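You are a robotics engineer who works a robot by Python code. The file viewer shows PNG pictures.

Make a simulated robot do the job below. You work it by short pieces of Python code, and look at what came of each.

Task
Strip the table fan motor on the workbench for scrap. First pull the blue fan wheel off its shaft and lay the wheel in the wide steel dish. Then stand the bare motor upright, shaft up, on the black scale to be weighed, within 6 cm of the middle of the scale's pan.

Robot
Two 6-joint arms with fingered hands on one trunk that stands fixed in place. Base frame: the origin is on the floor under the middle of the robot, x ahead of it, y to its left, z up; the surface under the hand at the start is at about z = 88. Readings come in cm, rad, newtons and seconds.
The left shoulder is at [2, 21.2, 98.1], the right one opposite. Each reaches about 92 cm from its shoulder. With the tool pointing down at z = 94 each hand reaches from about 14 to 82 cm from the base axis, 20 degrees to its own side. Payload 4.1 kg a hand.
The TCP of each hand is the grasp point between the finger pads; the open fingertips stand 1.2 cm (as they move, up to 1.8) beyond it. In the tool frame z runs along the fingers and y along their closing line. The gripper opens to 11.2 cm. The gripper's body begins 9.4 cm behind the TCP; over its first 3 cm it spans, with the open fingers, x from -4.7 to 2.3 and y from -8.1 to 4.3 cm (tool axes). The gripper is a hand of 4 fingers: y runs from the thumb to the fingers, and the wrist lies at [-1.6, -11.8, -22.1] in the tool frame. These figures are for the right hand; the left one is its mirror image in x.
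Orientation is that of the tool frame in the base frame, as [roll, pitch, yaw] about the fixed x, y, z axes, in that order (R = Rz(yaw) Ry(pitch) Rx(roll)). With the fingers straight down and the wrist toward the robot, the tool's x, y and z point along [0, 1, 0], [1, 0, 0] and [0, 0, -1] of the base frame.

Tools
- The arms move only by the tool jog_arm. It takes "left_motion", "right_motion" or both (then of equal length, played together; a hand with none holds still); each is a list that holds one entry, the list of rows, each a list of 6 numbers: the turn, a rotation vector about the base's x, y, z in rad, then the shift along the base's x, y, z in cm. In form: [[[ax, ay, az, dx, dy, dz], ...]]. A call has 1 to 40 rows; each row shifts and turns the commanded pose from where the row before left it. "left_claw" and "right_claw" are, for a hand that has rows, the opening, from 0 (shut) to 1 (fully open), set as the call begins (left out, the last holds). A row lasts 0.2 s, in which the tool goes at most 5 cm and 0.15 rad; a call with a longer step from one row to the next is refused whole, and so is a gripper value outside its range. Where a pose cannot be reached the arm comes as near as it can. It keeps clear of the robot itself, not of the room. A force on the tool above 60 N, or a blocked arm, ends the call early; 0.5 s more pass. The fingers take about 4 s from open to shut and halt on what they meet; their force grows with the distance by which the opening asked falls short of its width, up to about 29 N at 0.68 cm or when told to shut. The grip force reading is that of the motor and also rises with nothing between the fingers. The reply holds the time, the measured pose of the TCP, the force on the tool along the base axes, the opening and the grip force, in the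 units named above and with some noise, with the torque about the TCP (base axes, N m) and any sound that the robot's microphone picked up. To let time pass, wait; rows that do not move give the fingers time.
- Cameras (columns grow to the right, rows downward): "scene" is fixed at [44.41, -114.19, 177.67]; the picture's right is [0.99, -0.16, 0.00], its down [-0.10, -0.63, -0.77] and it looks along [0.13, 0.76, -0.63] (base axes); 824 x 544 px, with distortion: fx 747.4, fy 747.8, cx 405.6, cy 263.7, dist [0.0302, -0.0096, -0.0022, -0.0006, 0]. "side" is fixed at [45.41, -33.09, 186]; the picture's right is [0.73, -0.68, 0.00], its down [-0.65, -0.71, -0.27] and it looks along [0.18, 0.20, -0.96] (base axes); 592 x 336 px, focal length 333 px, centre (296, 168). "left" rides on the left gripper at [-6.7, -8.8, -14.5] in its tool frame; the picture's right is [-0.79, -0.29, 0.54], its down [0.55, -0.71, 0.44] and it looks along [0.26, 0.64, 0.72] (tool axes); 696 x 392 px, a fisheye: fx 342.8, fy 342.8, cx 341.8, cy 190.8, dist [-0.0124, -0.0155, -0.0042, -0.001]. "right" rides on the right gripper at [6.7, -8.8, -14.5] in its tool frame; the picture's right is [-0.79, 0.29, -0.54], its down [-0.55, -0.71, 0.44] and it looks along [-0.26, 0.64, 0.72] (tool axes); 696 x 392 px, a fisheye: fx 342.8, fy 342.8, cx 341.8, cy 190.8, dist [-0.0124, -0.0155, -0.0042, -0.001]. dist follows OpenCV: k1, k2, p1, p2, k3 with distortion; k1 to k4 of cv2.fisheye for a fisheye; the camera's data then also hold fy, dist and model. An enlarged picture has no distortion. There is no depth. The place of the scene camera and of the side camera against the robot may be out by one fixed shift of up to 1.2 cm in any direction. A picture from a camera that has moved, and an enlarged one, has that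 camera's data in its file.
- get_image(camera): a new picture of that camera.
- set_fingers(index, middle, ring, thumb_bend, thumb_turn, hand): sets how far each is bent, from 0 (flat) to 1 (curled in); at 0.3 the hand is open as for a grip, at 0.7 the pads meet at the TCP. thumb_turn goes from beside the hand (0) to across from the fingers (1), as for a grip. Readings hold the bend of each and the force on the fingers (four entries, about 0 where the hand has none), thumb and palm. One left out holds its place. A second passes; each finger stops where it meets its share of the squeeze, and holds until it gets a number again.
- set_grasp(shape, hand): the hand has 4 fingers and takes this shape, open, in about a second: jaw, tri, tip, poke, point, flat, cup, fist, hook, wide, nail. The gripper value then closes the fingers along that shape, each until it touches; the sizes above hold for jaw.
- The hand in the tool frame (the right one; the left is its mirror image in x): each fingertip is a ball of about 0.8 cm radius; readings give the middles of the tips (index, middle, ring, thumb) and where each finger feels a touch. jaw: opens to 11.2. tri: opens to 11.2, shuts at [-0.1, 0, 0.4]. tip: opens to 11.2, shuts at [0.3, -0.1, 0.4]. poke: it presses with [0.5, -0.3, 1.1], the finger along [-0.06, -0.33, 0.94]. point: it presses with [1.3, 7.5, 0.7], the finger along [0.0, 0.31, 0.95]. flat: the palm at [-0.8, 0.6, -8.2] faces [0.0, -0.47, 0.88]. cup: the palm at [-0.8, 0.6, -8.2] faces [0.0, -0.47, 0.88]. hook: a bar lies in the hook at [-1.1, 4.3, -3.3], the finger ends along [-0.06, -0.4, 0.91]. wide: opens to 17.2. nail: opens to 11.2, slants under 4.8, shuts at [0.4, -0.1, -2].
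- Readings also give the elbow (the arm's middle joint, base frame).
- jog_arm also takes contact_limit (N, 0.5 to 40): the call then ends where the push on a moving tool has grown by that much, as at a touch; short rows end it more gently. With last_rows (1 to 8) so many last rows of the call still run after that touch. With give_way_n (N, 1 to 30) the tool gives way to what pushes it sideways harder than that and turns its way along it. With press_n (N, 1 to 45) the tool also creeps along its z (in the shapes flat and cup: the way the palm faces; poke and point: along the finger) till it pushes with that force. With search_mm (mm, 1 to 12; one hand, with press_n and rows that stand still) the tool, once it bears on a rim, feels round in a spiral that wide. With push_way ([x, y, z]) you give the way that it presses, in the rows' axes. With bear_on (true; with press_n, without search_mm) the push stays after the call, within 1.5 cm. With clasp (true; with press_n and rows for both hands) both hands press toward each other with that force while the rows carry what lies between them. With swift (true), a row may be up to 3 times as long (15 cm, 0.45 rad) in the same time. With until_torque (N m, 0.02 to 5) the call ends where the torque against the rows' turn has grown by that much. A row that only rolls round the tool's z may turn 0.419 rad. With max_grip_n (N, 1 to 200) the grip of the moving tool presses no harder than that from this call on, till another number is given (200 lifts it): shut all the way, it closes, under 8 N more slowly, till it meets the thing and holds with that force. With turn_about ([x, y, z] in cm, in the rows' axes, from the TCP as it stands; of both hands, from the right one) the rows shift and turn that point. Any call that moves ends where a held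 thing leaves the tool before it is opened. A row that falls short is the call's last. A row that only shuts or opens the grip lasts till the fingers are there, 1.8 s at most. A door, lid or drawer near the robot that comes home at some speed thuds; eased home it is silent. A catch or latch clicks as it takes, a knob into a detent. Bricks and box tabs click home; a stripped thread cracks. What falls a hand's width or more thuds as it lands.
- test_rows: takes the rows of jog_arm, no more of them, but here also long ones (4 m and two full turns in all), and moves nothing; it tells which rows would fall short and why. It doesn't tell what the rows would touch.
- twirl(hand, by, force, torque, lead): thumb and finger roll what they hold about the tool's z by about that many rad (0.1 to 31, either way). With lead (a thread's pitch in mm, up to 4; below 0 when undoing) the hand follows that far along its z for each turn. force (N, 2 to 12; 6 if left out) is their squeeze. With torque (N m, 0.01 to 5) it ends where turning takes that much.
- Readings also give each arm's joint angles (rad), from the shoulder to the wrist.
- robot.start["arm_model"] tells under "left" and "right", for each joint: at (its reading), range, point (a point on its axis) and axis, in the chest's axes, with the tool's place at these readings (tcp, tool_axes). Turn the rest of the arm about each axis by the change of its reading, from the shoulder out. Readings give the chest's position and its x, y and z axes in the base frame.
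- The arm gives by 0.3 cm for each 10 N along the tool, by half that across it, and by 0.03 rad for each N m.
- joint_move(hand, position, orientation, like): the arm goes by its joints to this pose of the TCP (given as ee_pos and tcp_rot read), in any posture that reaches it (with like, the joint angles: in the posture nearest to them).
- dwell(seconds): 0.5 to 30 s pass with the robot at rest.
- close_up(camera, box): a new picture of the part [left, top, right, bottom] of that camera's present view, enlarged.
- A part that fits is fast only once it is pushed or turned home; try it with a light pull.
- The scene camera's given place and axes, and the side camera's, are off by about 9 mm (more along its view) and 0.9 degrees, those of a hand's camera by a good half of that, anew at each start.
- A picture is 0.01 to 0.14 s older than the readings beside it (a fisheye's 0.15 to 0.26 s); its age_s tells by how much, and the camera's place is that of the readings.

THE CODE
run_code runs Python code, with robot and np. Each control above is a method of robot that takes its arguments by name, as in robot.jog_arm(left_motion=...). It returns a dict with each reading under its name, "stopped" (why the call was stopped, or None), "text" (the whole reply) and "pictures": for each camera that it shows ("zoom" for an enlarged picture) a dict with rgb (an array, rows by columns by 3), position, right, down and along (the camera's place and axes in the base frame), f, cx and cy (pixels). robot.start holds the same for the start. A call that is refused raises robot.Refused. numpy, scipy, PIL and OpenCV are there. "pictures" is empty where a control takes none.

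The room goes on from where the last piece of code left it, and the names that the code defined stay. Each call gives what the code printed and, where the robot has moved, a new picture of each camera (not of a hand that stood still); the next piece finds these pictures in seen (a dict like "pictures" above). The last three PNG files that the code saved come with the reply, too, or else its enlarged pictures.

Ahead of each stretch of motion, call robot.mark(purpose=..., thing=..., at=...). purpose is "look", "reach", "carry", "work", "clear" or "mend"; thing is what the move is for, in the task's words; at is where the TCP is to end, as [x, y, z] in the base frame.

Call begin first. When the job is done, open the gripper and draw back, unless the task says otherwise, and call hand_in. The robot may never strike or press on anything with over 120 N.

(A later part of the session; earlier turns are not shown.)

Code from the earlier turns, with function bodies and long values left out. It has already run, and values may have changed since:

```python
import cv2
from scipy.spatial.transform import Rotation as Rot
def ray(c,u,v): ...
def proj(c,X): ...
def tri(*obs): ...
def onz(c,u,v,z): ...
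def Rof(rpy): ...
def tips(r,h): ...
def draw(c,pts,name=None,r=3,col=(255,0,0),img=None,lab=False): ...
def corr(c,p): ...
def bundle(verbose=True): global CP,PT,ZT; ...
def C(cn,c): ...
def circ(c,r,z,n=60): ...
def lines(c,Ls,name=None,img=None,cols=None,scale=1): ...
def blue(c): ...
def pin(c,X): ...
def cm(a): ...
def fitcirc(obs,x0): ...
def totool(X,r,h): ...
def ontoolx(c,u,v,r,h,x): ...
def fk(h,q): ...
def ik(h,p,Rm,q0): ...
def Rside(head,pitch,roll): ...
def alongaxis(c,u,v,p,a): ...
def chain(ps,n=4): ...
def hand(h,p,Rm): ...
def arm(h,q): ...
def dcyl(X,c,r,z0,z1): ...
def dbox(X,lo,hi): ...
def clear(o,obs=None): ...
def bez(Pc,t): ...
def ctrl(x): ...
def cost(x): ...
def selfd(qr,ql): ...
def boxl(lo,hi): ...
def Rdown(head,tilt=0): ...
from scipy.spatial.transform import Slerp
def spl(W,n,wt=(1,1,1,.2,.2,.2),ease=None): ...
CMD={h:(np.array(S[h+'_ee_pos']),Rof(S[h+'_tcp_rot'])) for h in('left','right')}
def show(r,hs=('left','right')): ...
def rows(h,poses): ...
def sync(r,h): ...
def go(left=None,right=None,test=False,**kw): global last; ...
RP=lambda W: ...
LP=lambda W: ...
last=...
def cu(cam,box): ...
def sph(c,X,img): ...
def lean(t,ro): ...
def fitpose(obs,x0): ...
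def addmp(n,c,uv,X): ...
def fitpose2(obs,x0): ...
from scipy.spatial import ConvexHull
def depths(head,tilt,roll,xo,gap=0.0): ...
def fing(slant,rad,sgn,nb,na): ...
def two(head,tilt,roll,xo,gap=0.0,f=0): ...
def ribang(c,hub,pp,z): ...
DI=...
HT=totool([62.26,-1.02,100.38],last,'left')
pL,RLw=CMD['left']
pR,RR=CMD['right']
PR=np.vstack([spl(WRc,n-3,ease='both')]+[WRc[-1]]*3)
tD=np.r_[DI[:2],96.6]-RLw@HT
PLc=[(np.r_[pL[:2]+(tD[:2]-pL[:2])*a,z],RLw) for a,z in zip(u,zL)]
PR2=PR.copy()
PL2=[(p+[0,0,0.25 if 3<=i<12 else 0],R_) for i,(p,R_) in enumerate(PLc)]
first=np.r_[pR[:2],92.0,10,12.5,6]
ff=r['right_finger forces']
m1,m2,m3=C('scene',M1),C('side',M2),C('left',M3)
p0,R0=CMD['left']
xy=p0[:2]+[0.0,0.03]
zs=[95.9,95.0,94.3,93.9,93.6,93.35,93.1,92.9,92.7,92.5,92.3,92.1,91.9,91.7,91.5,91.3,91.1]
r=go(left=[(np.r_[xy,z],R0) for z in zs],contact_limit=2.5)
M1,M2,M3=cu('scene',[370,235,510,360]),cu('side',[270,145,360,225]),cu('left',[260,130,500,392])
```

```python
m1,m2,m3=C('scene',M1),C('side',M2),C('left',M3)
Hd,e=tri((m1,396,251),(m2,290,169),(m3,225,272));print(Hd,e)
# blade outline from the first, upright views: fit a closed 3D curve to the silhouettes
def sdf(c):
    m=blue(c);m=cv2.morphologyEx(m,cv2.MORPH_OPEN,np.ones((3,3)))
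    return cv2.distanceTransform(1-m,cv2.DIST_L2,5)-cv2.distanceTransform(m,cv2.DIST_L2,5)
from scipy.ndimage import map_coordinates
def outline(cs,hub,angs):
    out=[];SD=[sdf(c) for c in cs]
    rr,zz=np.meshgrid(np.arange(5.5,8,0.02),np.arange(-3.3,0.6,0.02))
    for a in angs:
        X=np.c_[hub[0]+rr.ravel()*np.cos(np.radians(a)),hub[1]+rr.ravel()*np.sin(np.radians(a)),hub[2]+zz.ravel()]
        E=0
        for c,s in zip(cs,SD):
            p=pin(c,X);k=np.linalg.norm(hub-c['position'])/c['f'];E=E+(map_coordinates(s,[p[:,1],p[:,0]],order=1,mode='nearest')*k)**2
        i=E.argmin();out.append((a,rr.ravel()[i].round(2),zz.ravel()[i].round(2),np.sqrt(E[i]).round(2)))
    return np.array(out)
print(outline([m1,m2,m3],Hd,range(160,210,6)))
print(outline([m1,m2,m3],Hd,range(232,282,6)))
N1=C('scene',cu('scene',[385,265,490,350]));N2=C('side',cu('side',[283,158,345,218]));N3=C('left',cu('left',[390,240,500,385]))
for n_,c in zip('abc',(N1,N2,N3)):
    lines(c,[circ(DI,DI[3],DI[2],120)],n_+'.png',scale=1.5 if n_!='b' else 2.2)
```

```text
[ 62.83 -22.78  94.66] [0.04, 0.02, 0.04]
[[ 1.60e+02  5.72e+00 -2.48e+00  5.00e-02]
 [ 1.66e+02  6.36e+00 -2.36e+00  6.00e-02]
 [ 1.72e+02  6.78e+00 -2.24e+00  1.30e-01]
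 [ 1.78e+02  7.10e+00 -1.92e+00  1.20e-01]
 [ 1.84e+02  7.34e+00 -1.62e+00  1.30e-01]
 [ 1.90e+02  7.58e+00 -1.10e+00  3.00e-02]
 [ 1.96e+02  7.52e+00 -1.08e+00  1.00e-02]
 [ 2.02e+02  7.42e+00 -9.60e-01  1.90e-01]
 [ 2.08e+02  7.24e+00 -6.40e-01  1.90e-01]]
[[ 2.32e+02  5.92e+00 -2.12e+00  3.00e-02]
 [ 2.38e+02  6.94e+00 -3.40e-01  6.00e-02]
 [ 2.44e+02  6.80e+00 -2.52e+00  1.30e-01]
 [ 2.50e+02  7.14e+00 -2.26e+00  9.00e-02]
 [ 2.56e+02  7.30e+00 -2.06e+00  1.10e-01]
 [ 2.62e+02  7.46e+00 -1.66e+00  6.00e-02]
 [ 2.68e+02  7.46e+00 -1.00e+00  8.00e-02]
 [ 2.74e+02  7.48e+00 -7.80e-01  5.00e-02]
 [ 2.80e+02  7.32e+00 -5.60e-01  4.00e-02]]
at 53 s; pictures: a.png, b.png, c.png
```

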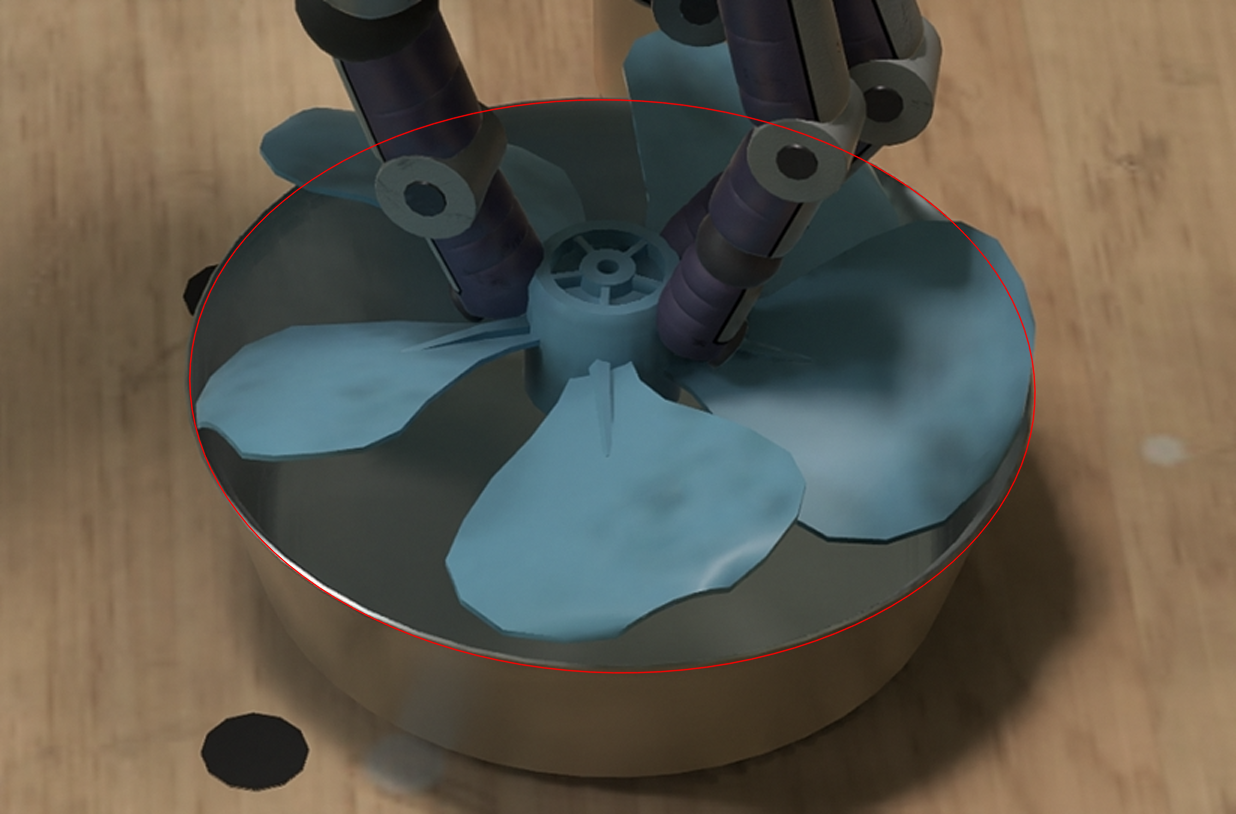

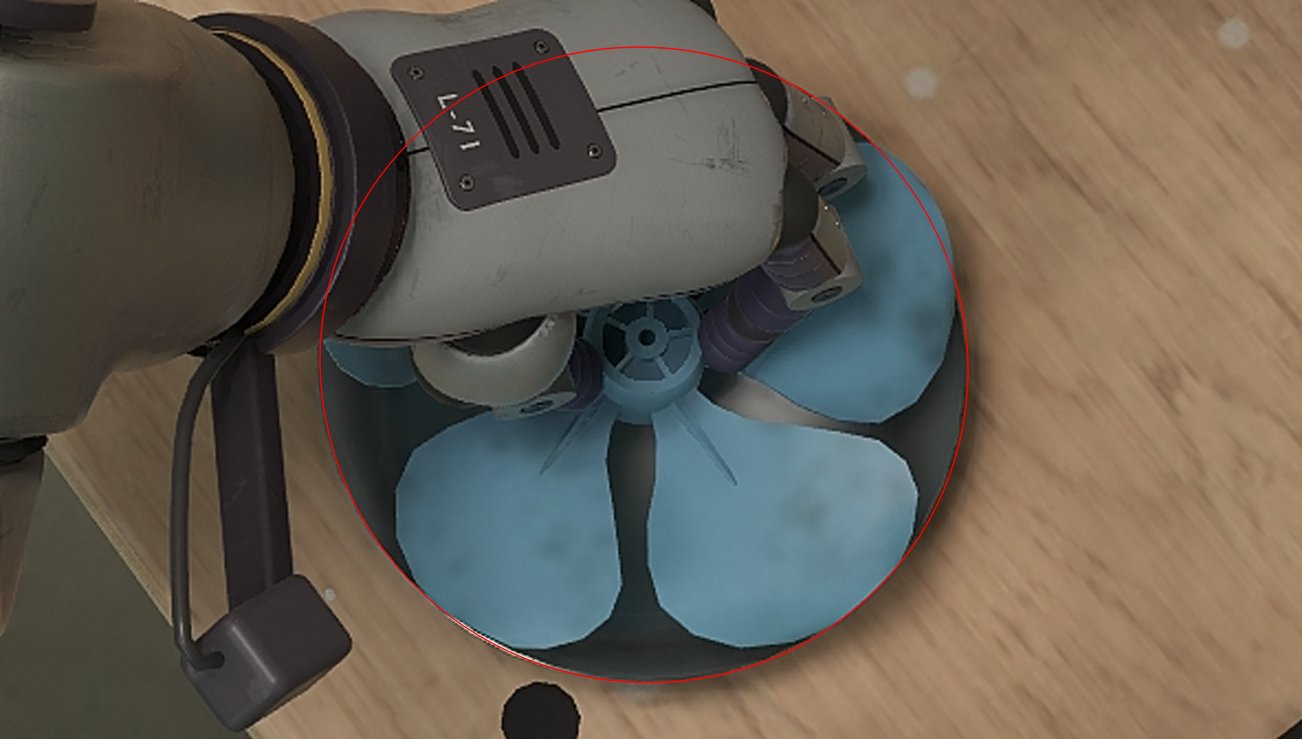

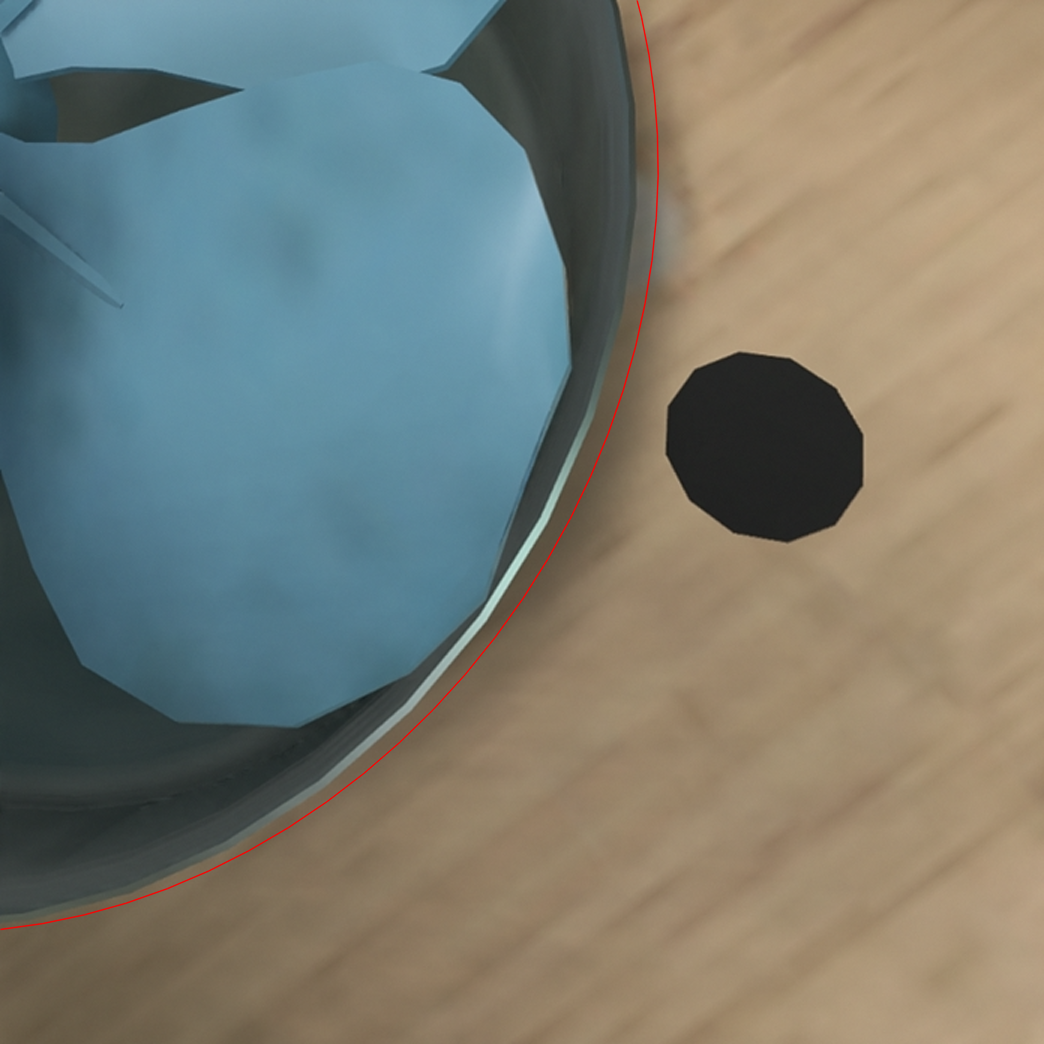

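```python
# wheel points about the hub top; ribs at 43 deg + k*72
ol=[(-32,4.4,-2.7),(-32,5.2,-2.75),(-27,5.8,-2.65),(-21,6.4,-2.55),(-15,6.8,-2.42),(-9,7.12,-2.15),(-3,7.32,-1.85),(3,7.45,-1.45),(9,7.45,-1.1),(15,7.4,-0.85),(21,7.25,-0.6),(28,6.8,-0.25),(33,6.1,0),(34,5.3,0),(28,3.7,-0.45),(15,2.3,-1.0),(-15,2.3,-1.95),(-28,3.7,-2.5)]
bp=np.array([(r_*np.cos(np.radians(a)),r_*np.sin(np.radians(a)),z) for a,r_,z in ol]);hb=ConvexHull(bp);BP=[]
for s_ in hb.simplices:
    a,b,c=hb.points[s_];n=int(max(np.linalg.norm(a-b),np.linalg.norm(a-c))/0.35)+1
    i,j=np.meshgrid(np.arange(n+1),np.arange(n+1));m=i+j<=n
    BP.append(a+np.outer(i[m]/n,b-a)+np.outer(j[m]/n,c-a))
BP=np.unique(np.vstack(BP).round(2),axis=0);BP=BP[np.hypot(BP[:,0],BP[:,1])>3.5]
WP=np.vstack([Rot.from_euler('z',43+72*k,degrees=True).apply(BP) for k in range(5)]+[circ((0,0),1.35,-2.8,16)])
def dishz(r_,r0=5.55,r1=6.95): return np.where(r_>7.6,87.9,np.interp(r_,[r0,r1],[88.15,92.2]))
def Rt(az,t): # lowers the wheel's side at azimuth az by t degrees
    a=np.radians(az);return Rot.from_rotvec(np.radians(t)*np.array([-np.sin(a),np.cos(a),0])).as_matrix()
def rest(az,t,xy,**k):
    W=WP@Rt(az,t).T;return (dishz(np.hypot(W[:,0]+xy[0],W[:,1]+xy[1]),**k)-W[:,2]).max()
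def best(az,t,**k):
    a=np.radians(az);u=np.array([np.cos(a),np.sin(a)]);v=np.array([-u[1],u[0]])
    return min((rest(az,t,u*s+v*w,**k),s,w,tuple((u*s+v*w).round(2))) for s in np.arange(-1.6,0.7,0.1) for w in np.arange(-0.4,0.41,0.1))
for az in (115,133,151,160,169,187,205,223):
    print(az,[(t,)+tuple(round(float(x),2) for x in best(az,t)[:3]) for t in (0,10,15,20,25,30,35)])
```

```text
115 [(0, 94.47, 0.0, -0.0), (10, 94.52, -1.3, 0.1), (15, 94.6, -1.0, -0.0), (20, 94.6, -1.6, -0.4), (25, 94.68, -1.6, -0.1), (30, 94.81, -1.6, -0.1), (35, 94.96, -1.6, -0.1)]
133 [(0, 94.47, 0.0, -0.0), (10, 94.3, -0.6, -0.1), (15, 94.1, -0.6, -0.2), (20, 93.89, -1.0, -0.3), (25, 93.84, -1.4, -0.4), (30, 93.98, -1.6, -0.1), (35, 94.13, -1.6, -0.1)]
151 [(0, 94.47, 0.0, -0.0), (10, 94.2, -0.9, -0.4), (15, 94.11, -0.9, -0.4), (20, 94.07, -0.9, -0.4), (25, 93.97, -0.8, -0.4), (30, 93.89, -0.7, -0.4), (35, 93.78, -0.7, -0.4)]
160 [(0, 94.47, 0.0, -0.0), (10, 94.24, -1.2, -0.4), (15, 94.26, -1.2, -0.4), (20, 94.26, -1.3, -0.4), (25, 94.26, -0.9, -0.3), (30, 94.22, -0.9, -0.3), (35, 94.21, -0.9, -0.3)]
169 [(0, 94.47, 0.0, -0.0), (10, 94.31, -1.6, -0.3), (15, 94.42, -1.6, -0.3), (20, 94.49, -1.1, -0.2), (25, 94.53, -1.1, -0.2), (30, 94.58, -1.1, -0.2), (35, 94.61, -0.5, -0.1)]
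187 [(0, 94.47, 0.0, -0.0), (10, 94.52, -1.3, 0.1), (15, 94.6, -1.0, -0.0), (20, 94.6, -1.6, -0.4), (25, 94.68, -1.6, -0.1), (30, 94.81, -1.6, -0.1), (35, 94.96, -1.6, -0.1)]
205 [(0, 94.47, 0.0, -0.0), (10, 94.3, -0.6, -0.1), (15, 94.1, -0.6, -0.2), (20, 93.89, -1.0, -0.3), (25, 93.84, -1.4, -0.4), (30, 93.98, -1.6, -0.1), (35, 94.13, -1.6, -0.1)]
223 [(0, 94.47, 0.0, -0.0), (10, 94.2, -0.9, -0.4), (15, 94.11, -0.9, -0.4), (20, 94.07, -0.9, -0.4), (25, 93.97, -0.8, -0.4), (30, 93.89, -0.7, -0.4), (35, 93.78, -0.7, -0.4)]
at 53 s; pictures: none, as the robot has not moved
```

```python
def best(az,t,**k):
    a=np.radians(az);u=np.array([np.cos(a),np.sin(a)]);v=np.array([-u[1],u[0]]);W=WP@Rt(az,t).T;o=[]
    for s in np.arange(-2.2,0.9,0.1):
        for w in np.arange(-1.0,0.41,0.1):
            xy=u*s+v*w;o.append(((dishz(np.hypot(W[:,0]+xy[0],W[:,1]+xy[1]),**k)-W[:,2]).max()-1.4*np.cos(np.radians(t)),s,w))
    return min(o)
for k in (dict(r0=5.55,r1=6.95),dict(r0=5.85,r1=7.3)):
  print(k,'COM z, s, w; flat',np.round(best(140,0,**k),2))
  for az in (128,134,140,146,152):
    print(az,[(t,)+tuple(round(float(x),2) for x in best(az,t,**k)) for t in (10,15,20,25,30)])
ql=np.array(last['left_joint angles']);qr=np.array(last['right_joint angles']);p0,R0=CMD['left']
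for az in (68,140,212,284):
    q=ql
    for t in (5,10,15,20,24):
        Rw=Rt(az,t)@R0;a=np.radians(az);hub=np.r_[DI[:2]-t/24*np.array([np.cos(a),np.sin(a)]),94.7-t*0.05]
        q,e=ik('left',hub-Rw@HT,Rw,q);print(az,t,q.round(2),round(e,2),selfd(qr,q))
```

```text
{'r0': 5.55, 'r1': 6.95} COM z, s, w; flat [93.07  0.   -0.  ]
128 [(10, 93.01, -0.7, -0.0), (15, 92.89, -1.2, -0.0), (20, 92.75, -2.2, -1.0), (25, 92.78, -1.9, -0.1), (30, 93.01, -2.2, -0.1)]
134 [(10, 92.9, -0.6, -0.1), (15, 92.73, -0.6, -0.2), (20, 92.54, -0.9, -0.3), (25, 92.52, -2.0, -1.0), (30, 92.73, -1.6, -0.1)]
140 [(10, 92.83, -0.6, -0.3), (15, 92.61, -0.8, -0.5), (20, 92.39, -1.0, -0.7), (25, 92.24, -1.1, -0.8), (30, 92.41, -0.7, -0.3)]
146 [(10, 92.79, -0.8, -0.4), (15, 92.6, -1.5, -0.9), (20, 92.53, -1.2, -0.7), (25, 92.47, -1.0, -0.6), (30, 92.41, -1.1, -0.7)]
152 [(10, 92.8, -1.1, -0.5), (15, 92.71, -1.7, -0.8), (20, 92.7, -1.3, -0.6), (25, 92.7, -1.3, -0.6), (30, 92.68, -1.0, -0.5)]
{'r0': 5.85, 'r1': 7.3} COM z, s, w; flat [92.66  0.   -0.  ]
128 [(10, 92.69, -0.4, 0.1), (15, 92.6, -0.6, 0.1), (20, 92.65, -1.0, 0.2), (25, 92.72, -1.4, 0.2), (30, 92.76, -0.9, 0.1)]
134 [(10, 92.63, -0.2, -0.0), (15, 92.58, -0.5, 0.1), (20, 92.49, -0.4, -0.0), (25, 92.42, -0.9, 0.1), (30, 92.47, -1.1, 0.1)]
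140 [(10, 92.59, -0.2, -0.0), (15, 92.48, -0.4, -0.0), (20, 92.29, -0.4, -0.2), (25, 92.18, -0.4, -0.1), (30, 92.26, -0.6, -0.0)]
146 [(10, 92.58, -0.2, -0.0), (15, 92.37, -0.4, -0.2), (20, 92.1, -0.5, -0.3), (25, 91.91, -0.6, -0.4), (30, 92.15, -1.9, -1.0)]
152 [(10, 92.51, -0.3, -0.1), (15, 92.26, -0.6, -0.3), (20, 92.07, -1.1, -0.6), (25, 91.99, -1.1, -0.6), (30, 92.25, -1.7, -0.8)]
68 5 [-0.74  1.13  0.    0.98 -0.61  0.63  0.82] 0.0 (9.4, 'wrist', 'cam')
68 10 [-0.72  1.11  0.    1.01 -0.52  0.57  0.79] 0.0 (10.4, 'wrist', 'cam')
68 15 [-0.7   1.1   0.    1.02 -0.4   0.52  0.73] 0.0 (11.4, 'wrist', 'cam')
68 20 [-0.67  1.1   0.    1.03 -0.26  0.47  0.64] 0.0 (12.4, 'wrist', 'cam')
68 24 [-0.65  1.1   0.    1.02 -0.13  0.45  0.55] 0.0 (13.2, 'wrist', 'cam')
140 5 [-0.74  1.08  0.    1.18 -0.95  0.5   1.11] 0.0 (7.8, 'wrist', 'cam')
140 10 [-0.69  1.03  0.    1.37 -1.4   0.36  1.55] 0.0 (7.4, 'wrist', 'cam')
140 15 [-0.62  1.01  0.    1.47 -1.93  0.32  2.05] 0.0 (7.1, 'wrist', 'cam')
140 20 [-0.57  1.    0.    1.5  -2.36  0.33  2.45] 0.0 (6.9, 'wrist', 'cam')
140 24 [-0.55  1.01  0.    1.51 -2.61  0.38  2.68] 0.0 (6.8, 'wrist', 'cam')
212 5 [-0.77  1.12  0.    1.07 -0.9   0.64  1.01] 0.0 (6.8, 'wrist', 'cam')
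212 10 [-0.77  1.1   0.    1.18 -1.13  0.61  1.19] 0.0 (5.2, 'wrist', 'cam')
212 15 [-0.76  1.1   0.    1.26 -1.34  0.61  1.36] 0.0 (3.8, 'wrist', 'cam')
212 20 [-0.76  1.1   0.    1.32 -1.53  0.64  1.5 ] 0.0 (2.6, 'wrist', 'cam')
212 24 [-0.76  1.1   0.    1.35 -1.66  0.68  1.59] 0.0 (1.8, 'wrist', 'cam')
284 5 [-0.78  1.23  0.    0.76 -0.64  0.87  0.73] 0.0 (7.7, 'wrist', 'cam')
284 10 [-0.79  1.41  0.    0.35 -0.59  1.13  0.56] 0.12 (7.0, 'wrist', 'cam')
284 15 [-0.81  1.41  0.    0.36 -0.63  1.18  0.55] 1.2 (5.9, 'wrist', 'cam')
284 20 [-0.82  1.42  0.    0.37 -0.67  1.22  0.54] 2.27 (4.9, 'wrist', 'cam')
284 24 [-0.83  1.43  0.    0.37 -0.7   1.25  0.53] 3.12 (4.0, 'wrist', 'cam')
at 53 s; pictures: none, as the robot has not moved
```

```python
DC=DI[:2]+[-0.08,0.03];az=71;a=np.radians(az);u=np.array([np.cos(a),np.sin(a)]);v=np.array([-u[1],u[0]])
p0,R0=CMD['left'];HT2=R0.T@(Hd-p0);print(HT2,HT)
P=[]
for t in (2,6,10,14,18,21,24):
    xy=(u*-0.85+v*-0.55)*min(1,t/21);z=rest(az,t,xy)+0.35;Rw=Rt(az,t)@R0
    hub=np.r_[DC+xy,z];P.append((hub-Rw@HT2,Rw));print(t,hub.round(2),'thin',round(rest(az,t,xy,r0=5.85,r1=7.3),2),'lowest',round(z+(WP@Rt(az,t).T)[:,2].min(),2))
pe,Re=P[-1]
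P+=[(pe-[0,0,d],Re) for d in np.arange(0.15,1.4,0.15)]
robot.mark(purpose='carry',thing='blue fan wheel',at=[float(x) for x in (pe-[0,0,0.6]).round(1)])
r=go(left=P,contact_limit=2.5);show(r,['left']);print('hub',np.array(r['left_ee_pos'])+Rof(r['left_tcp_rot'])@HT2)
M1,M2,M3=cu('scene',[370,235,510,360]),cu('side',[270,145,360,225]),cu('left',[230,120,500,392])
```

```text
[-0.09211709  0.54111172  0.11319254] [-0.04  0.54  0.09]
2 [ 62.87 -22.85  94.94] thin 94.13 lowest 92.02
6 [ 62.92 -23.04  95.1 ] thin 94.18 lowest 91.83
10 [ 62.97 -23.23  94.99] thin 94.1 lowest 91.4
14 [ 63.01 -23.42  94.7 ] thin 93.89 lowest 90.78
18 [ 63.06 -23.6   94.39] thin 93.67 lowest 90.14
21 [ 63.09 -23.74  94.14] thin 93.5 lowest 89.65
24 [ 63.09 -23.74  94.03] thin 93.33 lowest 89.31
t 56.3 stopped stopped in row 14 (left hand): the force on the tool changed by as much as was asked; the commanded pose now lies on the row's line, as far along as the tool got {}
left {'ee_pos': [62.73, -23.51, 93.4], 'tcp_rot': [3.11, 0.517, 1.275], 'force': [0.1, 1.1, 0.9], 'torque': [-0.01, -0.03, 0.0], 'grip_width': 2.01, 'finger_force': 28.9, 'shape': 'tri', 'bend': [0.6, 0.61, 1.0, 0.66, 1.0], 'finger forces': [14.5, 14.8, 0.0, 0.0, 29.0, 0.0], 'fingertips': [[-0.76, 2.17, 0.44], [1.1, 2.07, 0.37], [2.69, -2.47, -6.36], [0.01, -1.4, 0.2]], 'touch': [[-0.46, 1.9, 0.47], [0.95, 1.75, 0.48], None, [0.11, -0.95, 0.38]], 'joint angles': [-0.651, 1.1, 0.0, 1.037, -0.166, 0.41, 0.576]}
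hub [ 63.21359228 -23.79070897  93.36203973]
at 56 s; pictures: scene, left, side, 135_zoom.png, 136_zoom.png, 137_zoom.png
```

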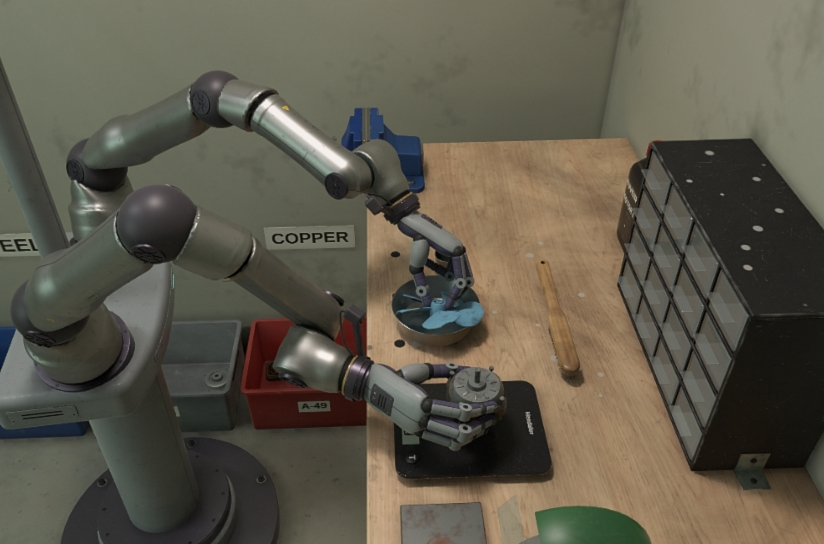

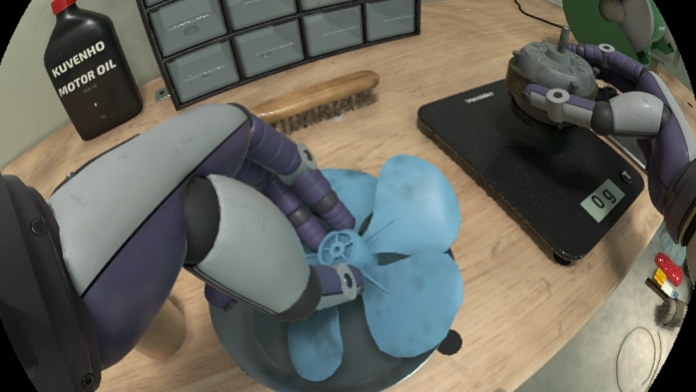

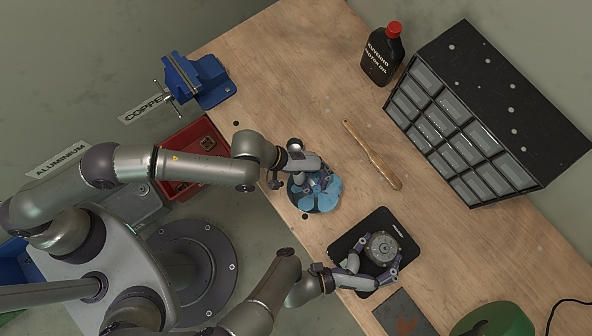

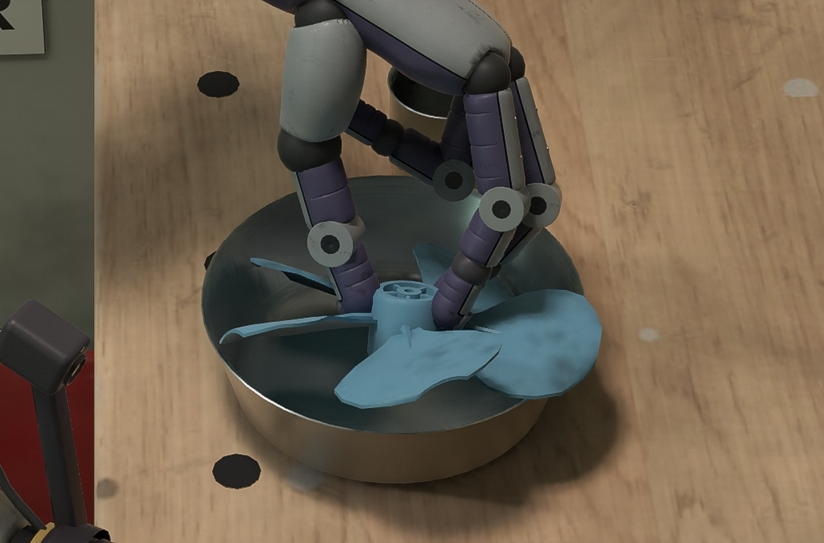

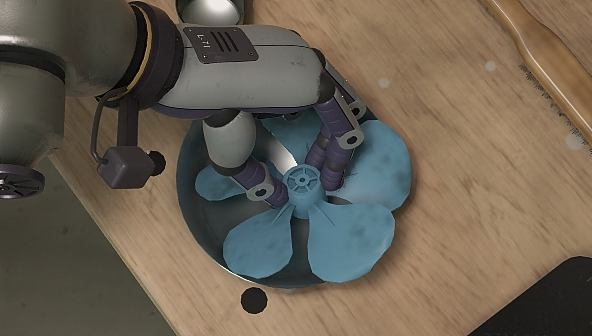

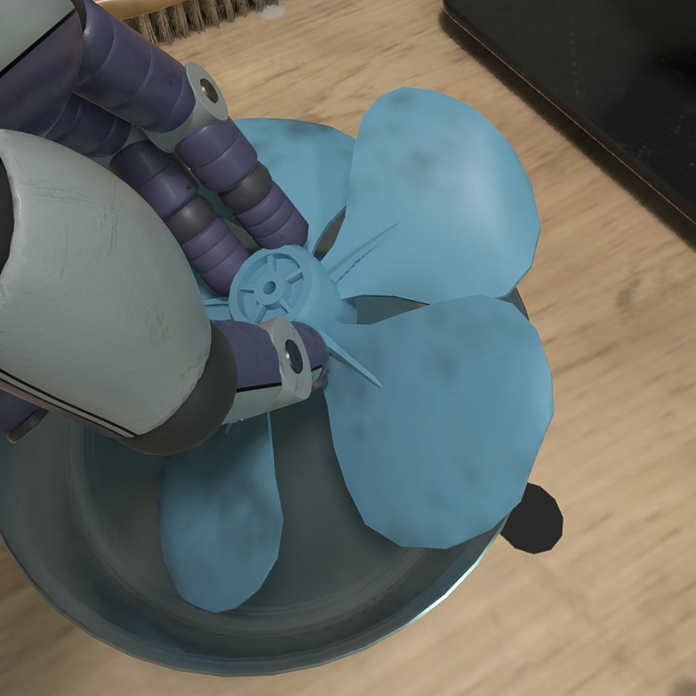

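```python
p0,R1=CMD['left'];aw=Rt(az,24)[:,2]
robot.mark(purpose='clear',thing='blue fan wheel',at=[58,-8,108])
P=[(p0,R1)]*3+[(p0+aw*d,R1) for d in (0.1,0.35,0.8,1.6,2.8,4.2)]
r=go(left=P,left_claw=0.29);show(r)
M1,M2,M3=cu('scene',[370,235,510,360]),cu('side',[270,145,360,225]),cu('left',[230,120,500,392])
```

```text
t 60.0 stopped None {}
left {'ee_pos': [63.14, -21.91, 97.09], 'tcp_rot': [3.11, 0.517, 1.275], 'force': [-0.4, -0.7, 0.5], 'torque': [-0.01, -0.03, -0.02], 'grip_width': 3.35, 'finger_force': 0.1, 'shape': 'tri', 'bend': [0.58, 0.58, 0.94, 0.58, 1.0], 'finger forces': [0.0, 0.0, 0.0, 0.1, 0.1, 0.1], 'fingertips': [[-0.8, 2.45, 0.48], [1.09, 2.41, 0.44], [2.77, -2.17, -4.65], [0.02, -2.51, 0.39]], 'joint angles': [-0.644, 1.058, 0.0, 0.97, -0.126, 0.52, 0.525]}
right {'ee_pos': [64.11, -46.96, 97.01], 'tcp_rot': [2.688, -1.331, 0.601], 'force': [-0.7, 0.1, -8.7], 'torque': [-0.03, 0.0, 0.0], 'grip_width': 6.57, 'finger_force': 29.4, 'shape': 'jaw', 'bend': [0.45, 0.44, 0.47, 0.51, 0.99], 'finger forces': [13.6, 9.6, 4.1, 0.0, 26.8, 0.1], 'fingertips': [[0.97, 4.25, 0.51], [-1.2, 4.4, 0.4], [-3.2, 3.98, 0.02], [-0.02, -4.4, 0.28]], 'touch': [[0.82, 3.84, 0.51], [-0.97, 3.97, 0.47], [-2.88, 3.51, 0.15], [-0.15, -3.87, 0.32]], 'joint angles': [0.25, 0.592, 0.0, 1.943, 0.305, -1.052, 0.878]}
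at 60 s; pictures: scene, left, side, 140_zoom.png, 141_zoom.png, 142_zoom.png
```

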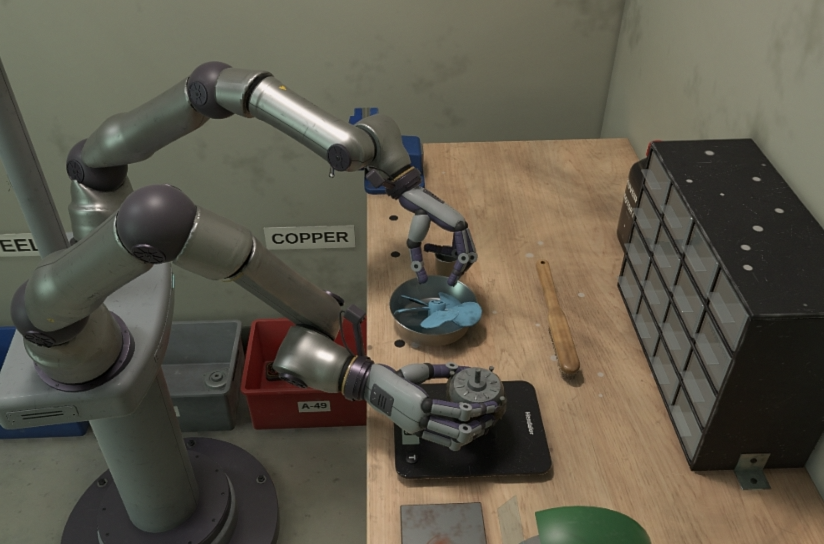

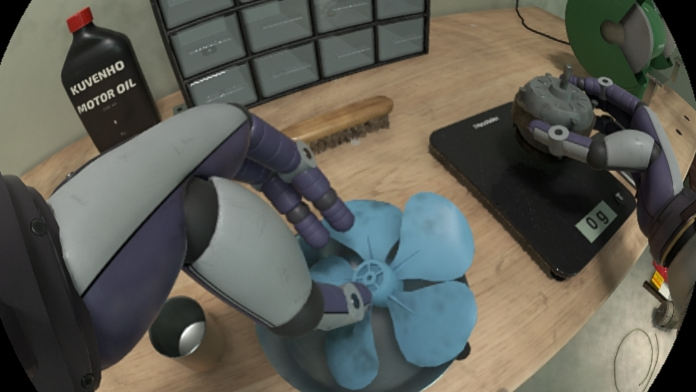

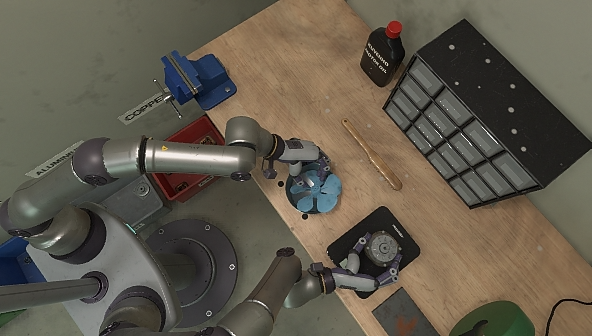

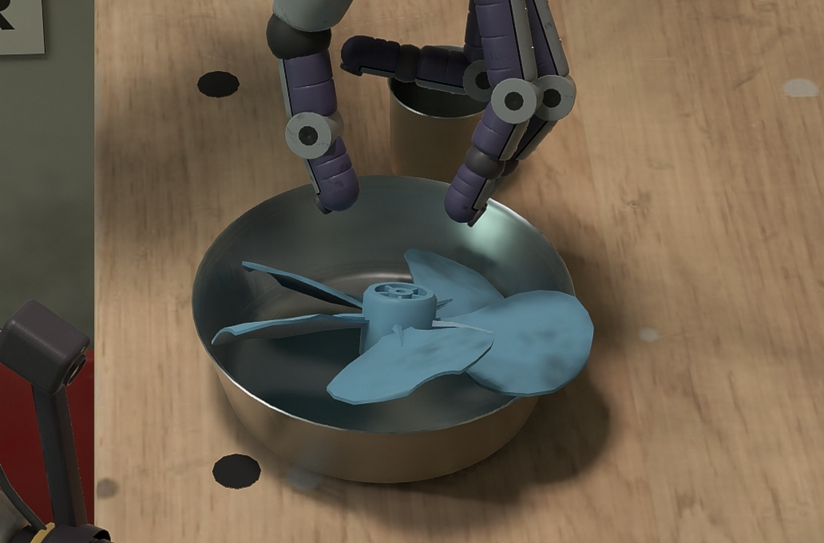

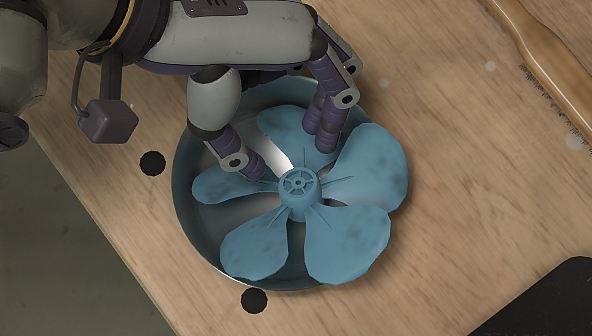

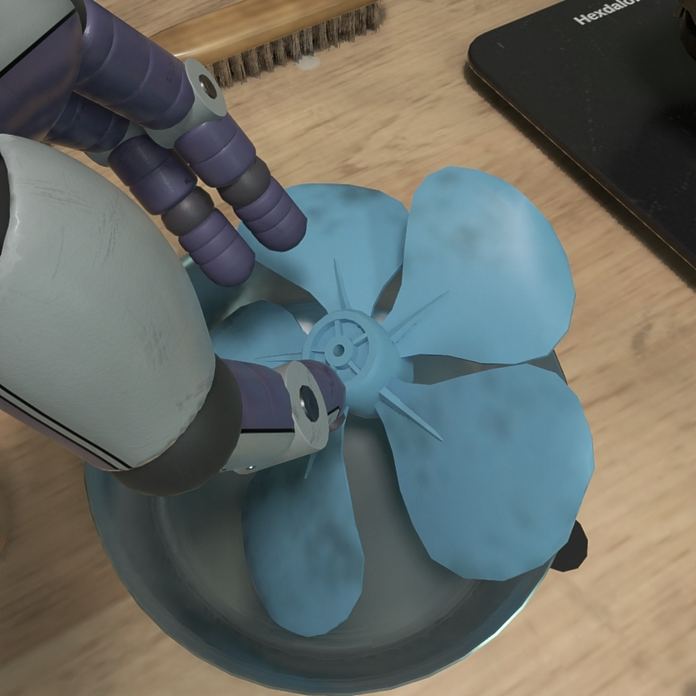

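```python
pL,RL=CMD['left'];pR,RR=CMD['right']
robot.mark(purpose='carry',thing='bare motor',at=[64.2,-47.1,94.0])
n=9;LW=spl([pL,[63,-18.5,102.5],[57,-4,111]],n,ease='both');sl=Slerp([0,1],Rot.from_matrix([RL,Rdown(-20,3)]))
tt=np.arange(1,n+1)/n;ss=3*tt**2-2*tt**3
r=go([(p,sl(s_).as_matrix()) for p,s_ in zip(LW,ss)],[(np.r_[pR[:2],pR[2]+(94.6-pR[2])*s_],RR) for s_ in tt],left_claw=1.0)
show(r,['right'])
if not r['stopped']:
    r=go(right=[(np.r_[pR[:2],z],RR) for z in (94.4,94.25,94.1,93.98,93.86,93.74,93.62,93.5)],contact_limit=7);show(r,['right'])
print(tips(r,'right').round(2))
M1,M2=cu('scene',[370,340,560,490]),cu('side',[315,200,425,305])
```

```text
t 62.3 stopped None {}
right {'ee_pos': [64.12, -46.96, 94.68], 'tcp_rot': [2.688, -1.331, 0.601], 'force': [-0.6, 1.0, -8.1], 'torque': [0.01, 0.01, 0.05], 'grip_width': 6.57, 'finger_force': 28.9, 'shape': 'jaw', 'bend': [0.45, 0.44, 0.47, 0.51, 0.99], 'finger forces': [13.7, 9.7, 4.0, 0.0, 26.9, 0.1], 'fingertips': [[0.97, 4.25, 0.51], [-1.2, 4.4, 0.4], [-3.2, 3.98, 0.02], [-0.02, -4.4, 0.28]], 'touch': [[0.79, 3.78, 0.41], [-1.05, 3.97, 0.53], [-2.88, 3.55, 0.16], [-0.14, -3.86, 0.35]], 'joint angles': [0.269, 0.648, 0.0, 1.95, 0.274, -1.108, 0.909]}
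t 64.9 stopped stopped in row 8 (right hand): the force on the tool changed by as much as was asked; the commanded pose now lies on the row's line, as far along as the tool got {}
right {'ee_pos': [64.06, -46.98, 93.65], 'tcp_rot': [2.661, -1.33, 0.629], 'force': [-0.1, 1.3, -4.0], 'torque': [-0.1, 0.0, 0.0], 'grip_width': 6.57, 'finger_force': 28.7, 'shape': 'jaw', 'bend': [0.45, 0.44, 0.47, 0.51, 0.99], 'finger forces': [14.7, 8.9, 3.9, 0.0, 26.6, 0.0], 'fingertips': [[0.97, 4.25, 0.51], [-1.2, 4.4, 0.4], [-3.2, 3.98, 0.02], [0.11, -4.45, 0.26]], 'touch': [[0.77, 3.75, 0.46], [-1.02, 4.03, 0.5], [-2.77, 3.64, 0.09], [0.01, -3.84, 0.35]], 'joint angles': [0.276, 0.67, 0.0, 1.95, 0.262, -1.136, 0.918]}
[[ 65.42 -50.95  94.95]
 [ 64.91 -51.41  92.89]
 [ 64.09 -51.33  90.98]
 [ 63.63 -42.56  93.21]]
at 65 s; pictures: scene, right, left, side, 146_zoom.png, 147_zoom.png
```

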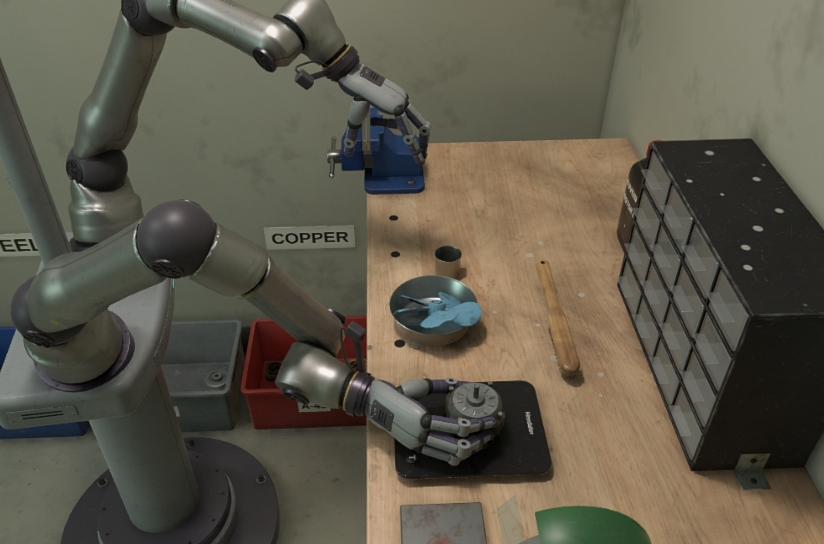

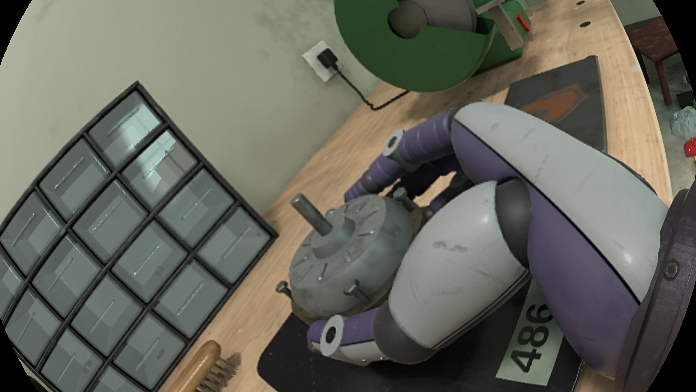

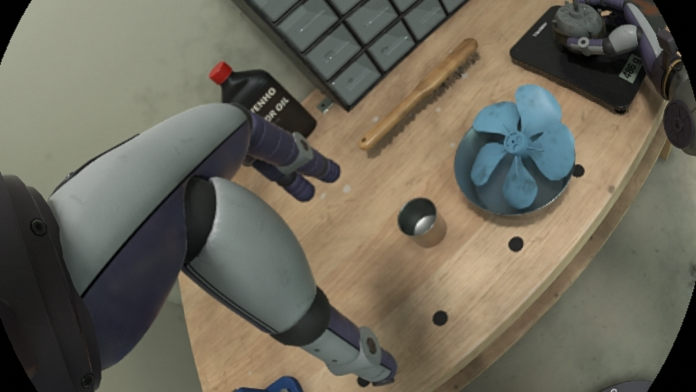

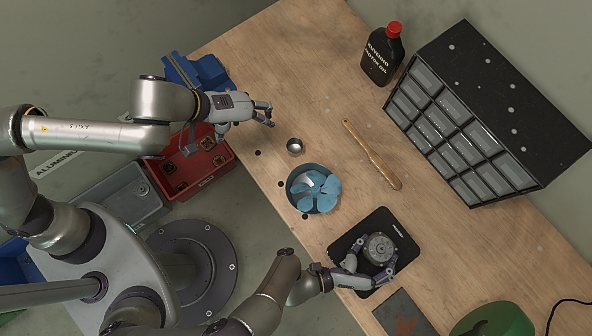

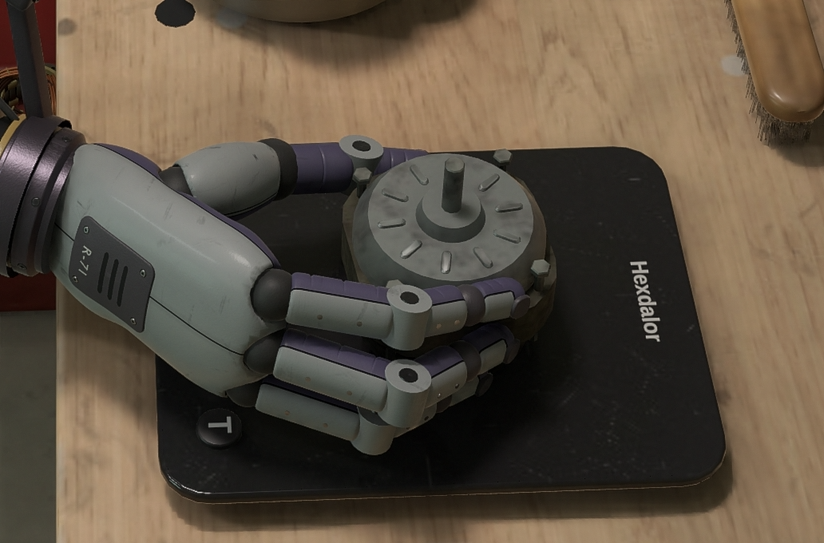

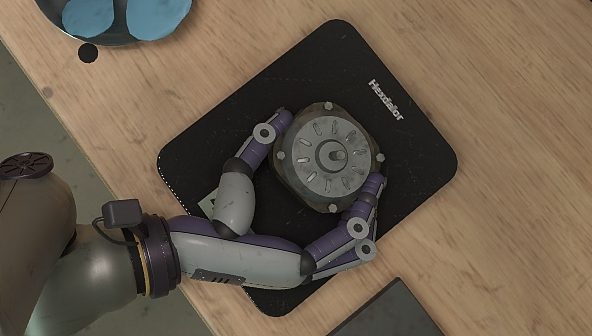

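```python
pR,RR=CMD['right']
end=np.array([56.5,-48,106.0])
robot.mark(purpose='clear',thing='bare motor',at=[float(x) for x in end])
r=go(right=[(pR,RR)],right_claw=1.0);show(r,['right'])
if r['right_grip_width']>10.3 and max(r['right_finger forces'])<0.6:
    W=spl([pR,pR+[-1.8,-0.25,2.2],pR+[-4.5,-0.6,6.5],end],8,ease='both');P=[(p,RR) for p in W]
    tt=go(right=P,test=True)['text'];print(tt)
    if tt.startswith('every row'): show(go(right=P))
M1,M2,M3=cu('scene',[370,230,580,490]),cu('side',[270,125,430,305]),cu('left',[440,0,660,230])
```

```text
t 67.4 stopped None {}
right {'ee_pos': [64.06, -46.98, 93.65], 'tcp_rot': [2.657, -1.331, 0.634], 'force': [0.0, 0.1, -0.5], 'mean force': [-0.09, 0.04, -0.64], 'torque': [-0.02, -0.03, -0.01], 'grip_width': 10.64, 'finger_force': 0.0, 'shape': 'jaw', 'bend': [0.3, 0.3, 0.3, 0.34, 0.97], 'finger forces': [0.1, 0.0, 0.1, 0.0, 0.0, 0.0], 'fingertips': [[1.28, 6.3, 0.39], [-1.18, 6.4, 0.4], [-3.34, 6.36, 0.07], [0.03, -6.39, 0.16]], 'joint angles': [0.276, 0.67, 0.0, 1.95, 0.262, -1.134, 0.92]}
every row is in reach
right fingertips at the last pose, as now bent (base frame): [[58.2, -54.0, 107.9], [57.7, -54.4, 105.6], [56.9, -54.7, 103.5], [55.7, -41.7, 105.4]]
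t 69.4 stopped None {}
left {'ee_pos': [56.79, -3.89, 110.93], 'tcp_rot': [3.092, 0.005, 1.222], 'force': [-0.4, -0.4, -0.1], 'torque': [0.01, -0.03, -0.01], 'grip_width': 10.73, 'finger_force': 0.0, 'shape': 'tri', 'bend': [0.3, 0.3, 0.94, 0.33, 0.97], 'finger forces': [0.1, 0.0, 0.0, 0.0, 0.1, 0.0], 'fingertips': [[-1.22, 6.31, 0.44], [1.08, 6.29, 0.53], [2.77, -2.17, -4.65], [0.01, -6.53, 0.23]], 'joint angles': [-0.698, 0.581, 0.0, 1.36, -0.625, 0.817, 0.579]}
right {'ee_pos': [56.52, -48.08, 106.14], 'tcp_rot': [2.657, -1.331, 0.634], 'force': [-0.6, -0.4, 0.2], 'torque': [0.0, -0.02, 0.05], 'grip_width': 10.64, 'finger_force': 0.0, 'shape': 'jaw', 'bend': [0.3, 0.3, 0.3, 0.34, 0.97], 'finger forces': [0.1, 0.0, 0.1, 0.0, 0.0, 0.2], 'fingertips': [[1.28, 6.3, 0.39], [-1.18, 6.4, 0.4], [-3.34, 6.36, 0.07], [0.03, -6.39, 0.16]], 'joint angles': [0.248, 0.26, 0.0, 2.131, 0.335, -0.92, 0.822]}
at 69 s; pictures: scene, right, side, 152_zoom.png, 153_zoom.png, 154_zoom.png
```

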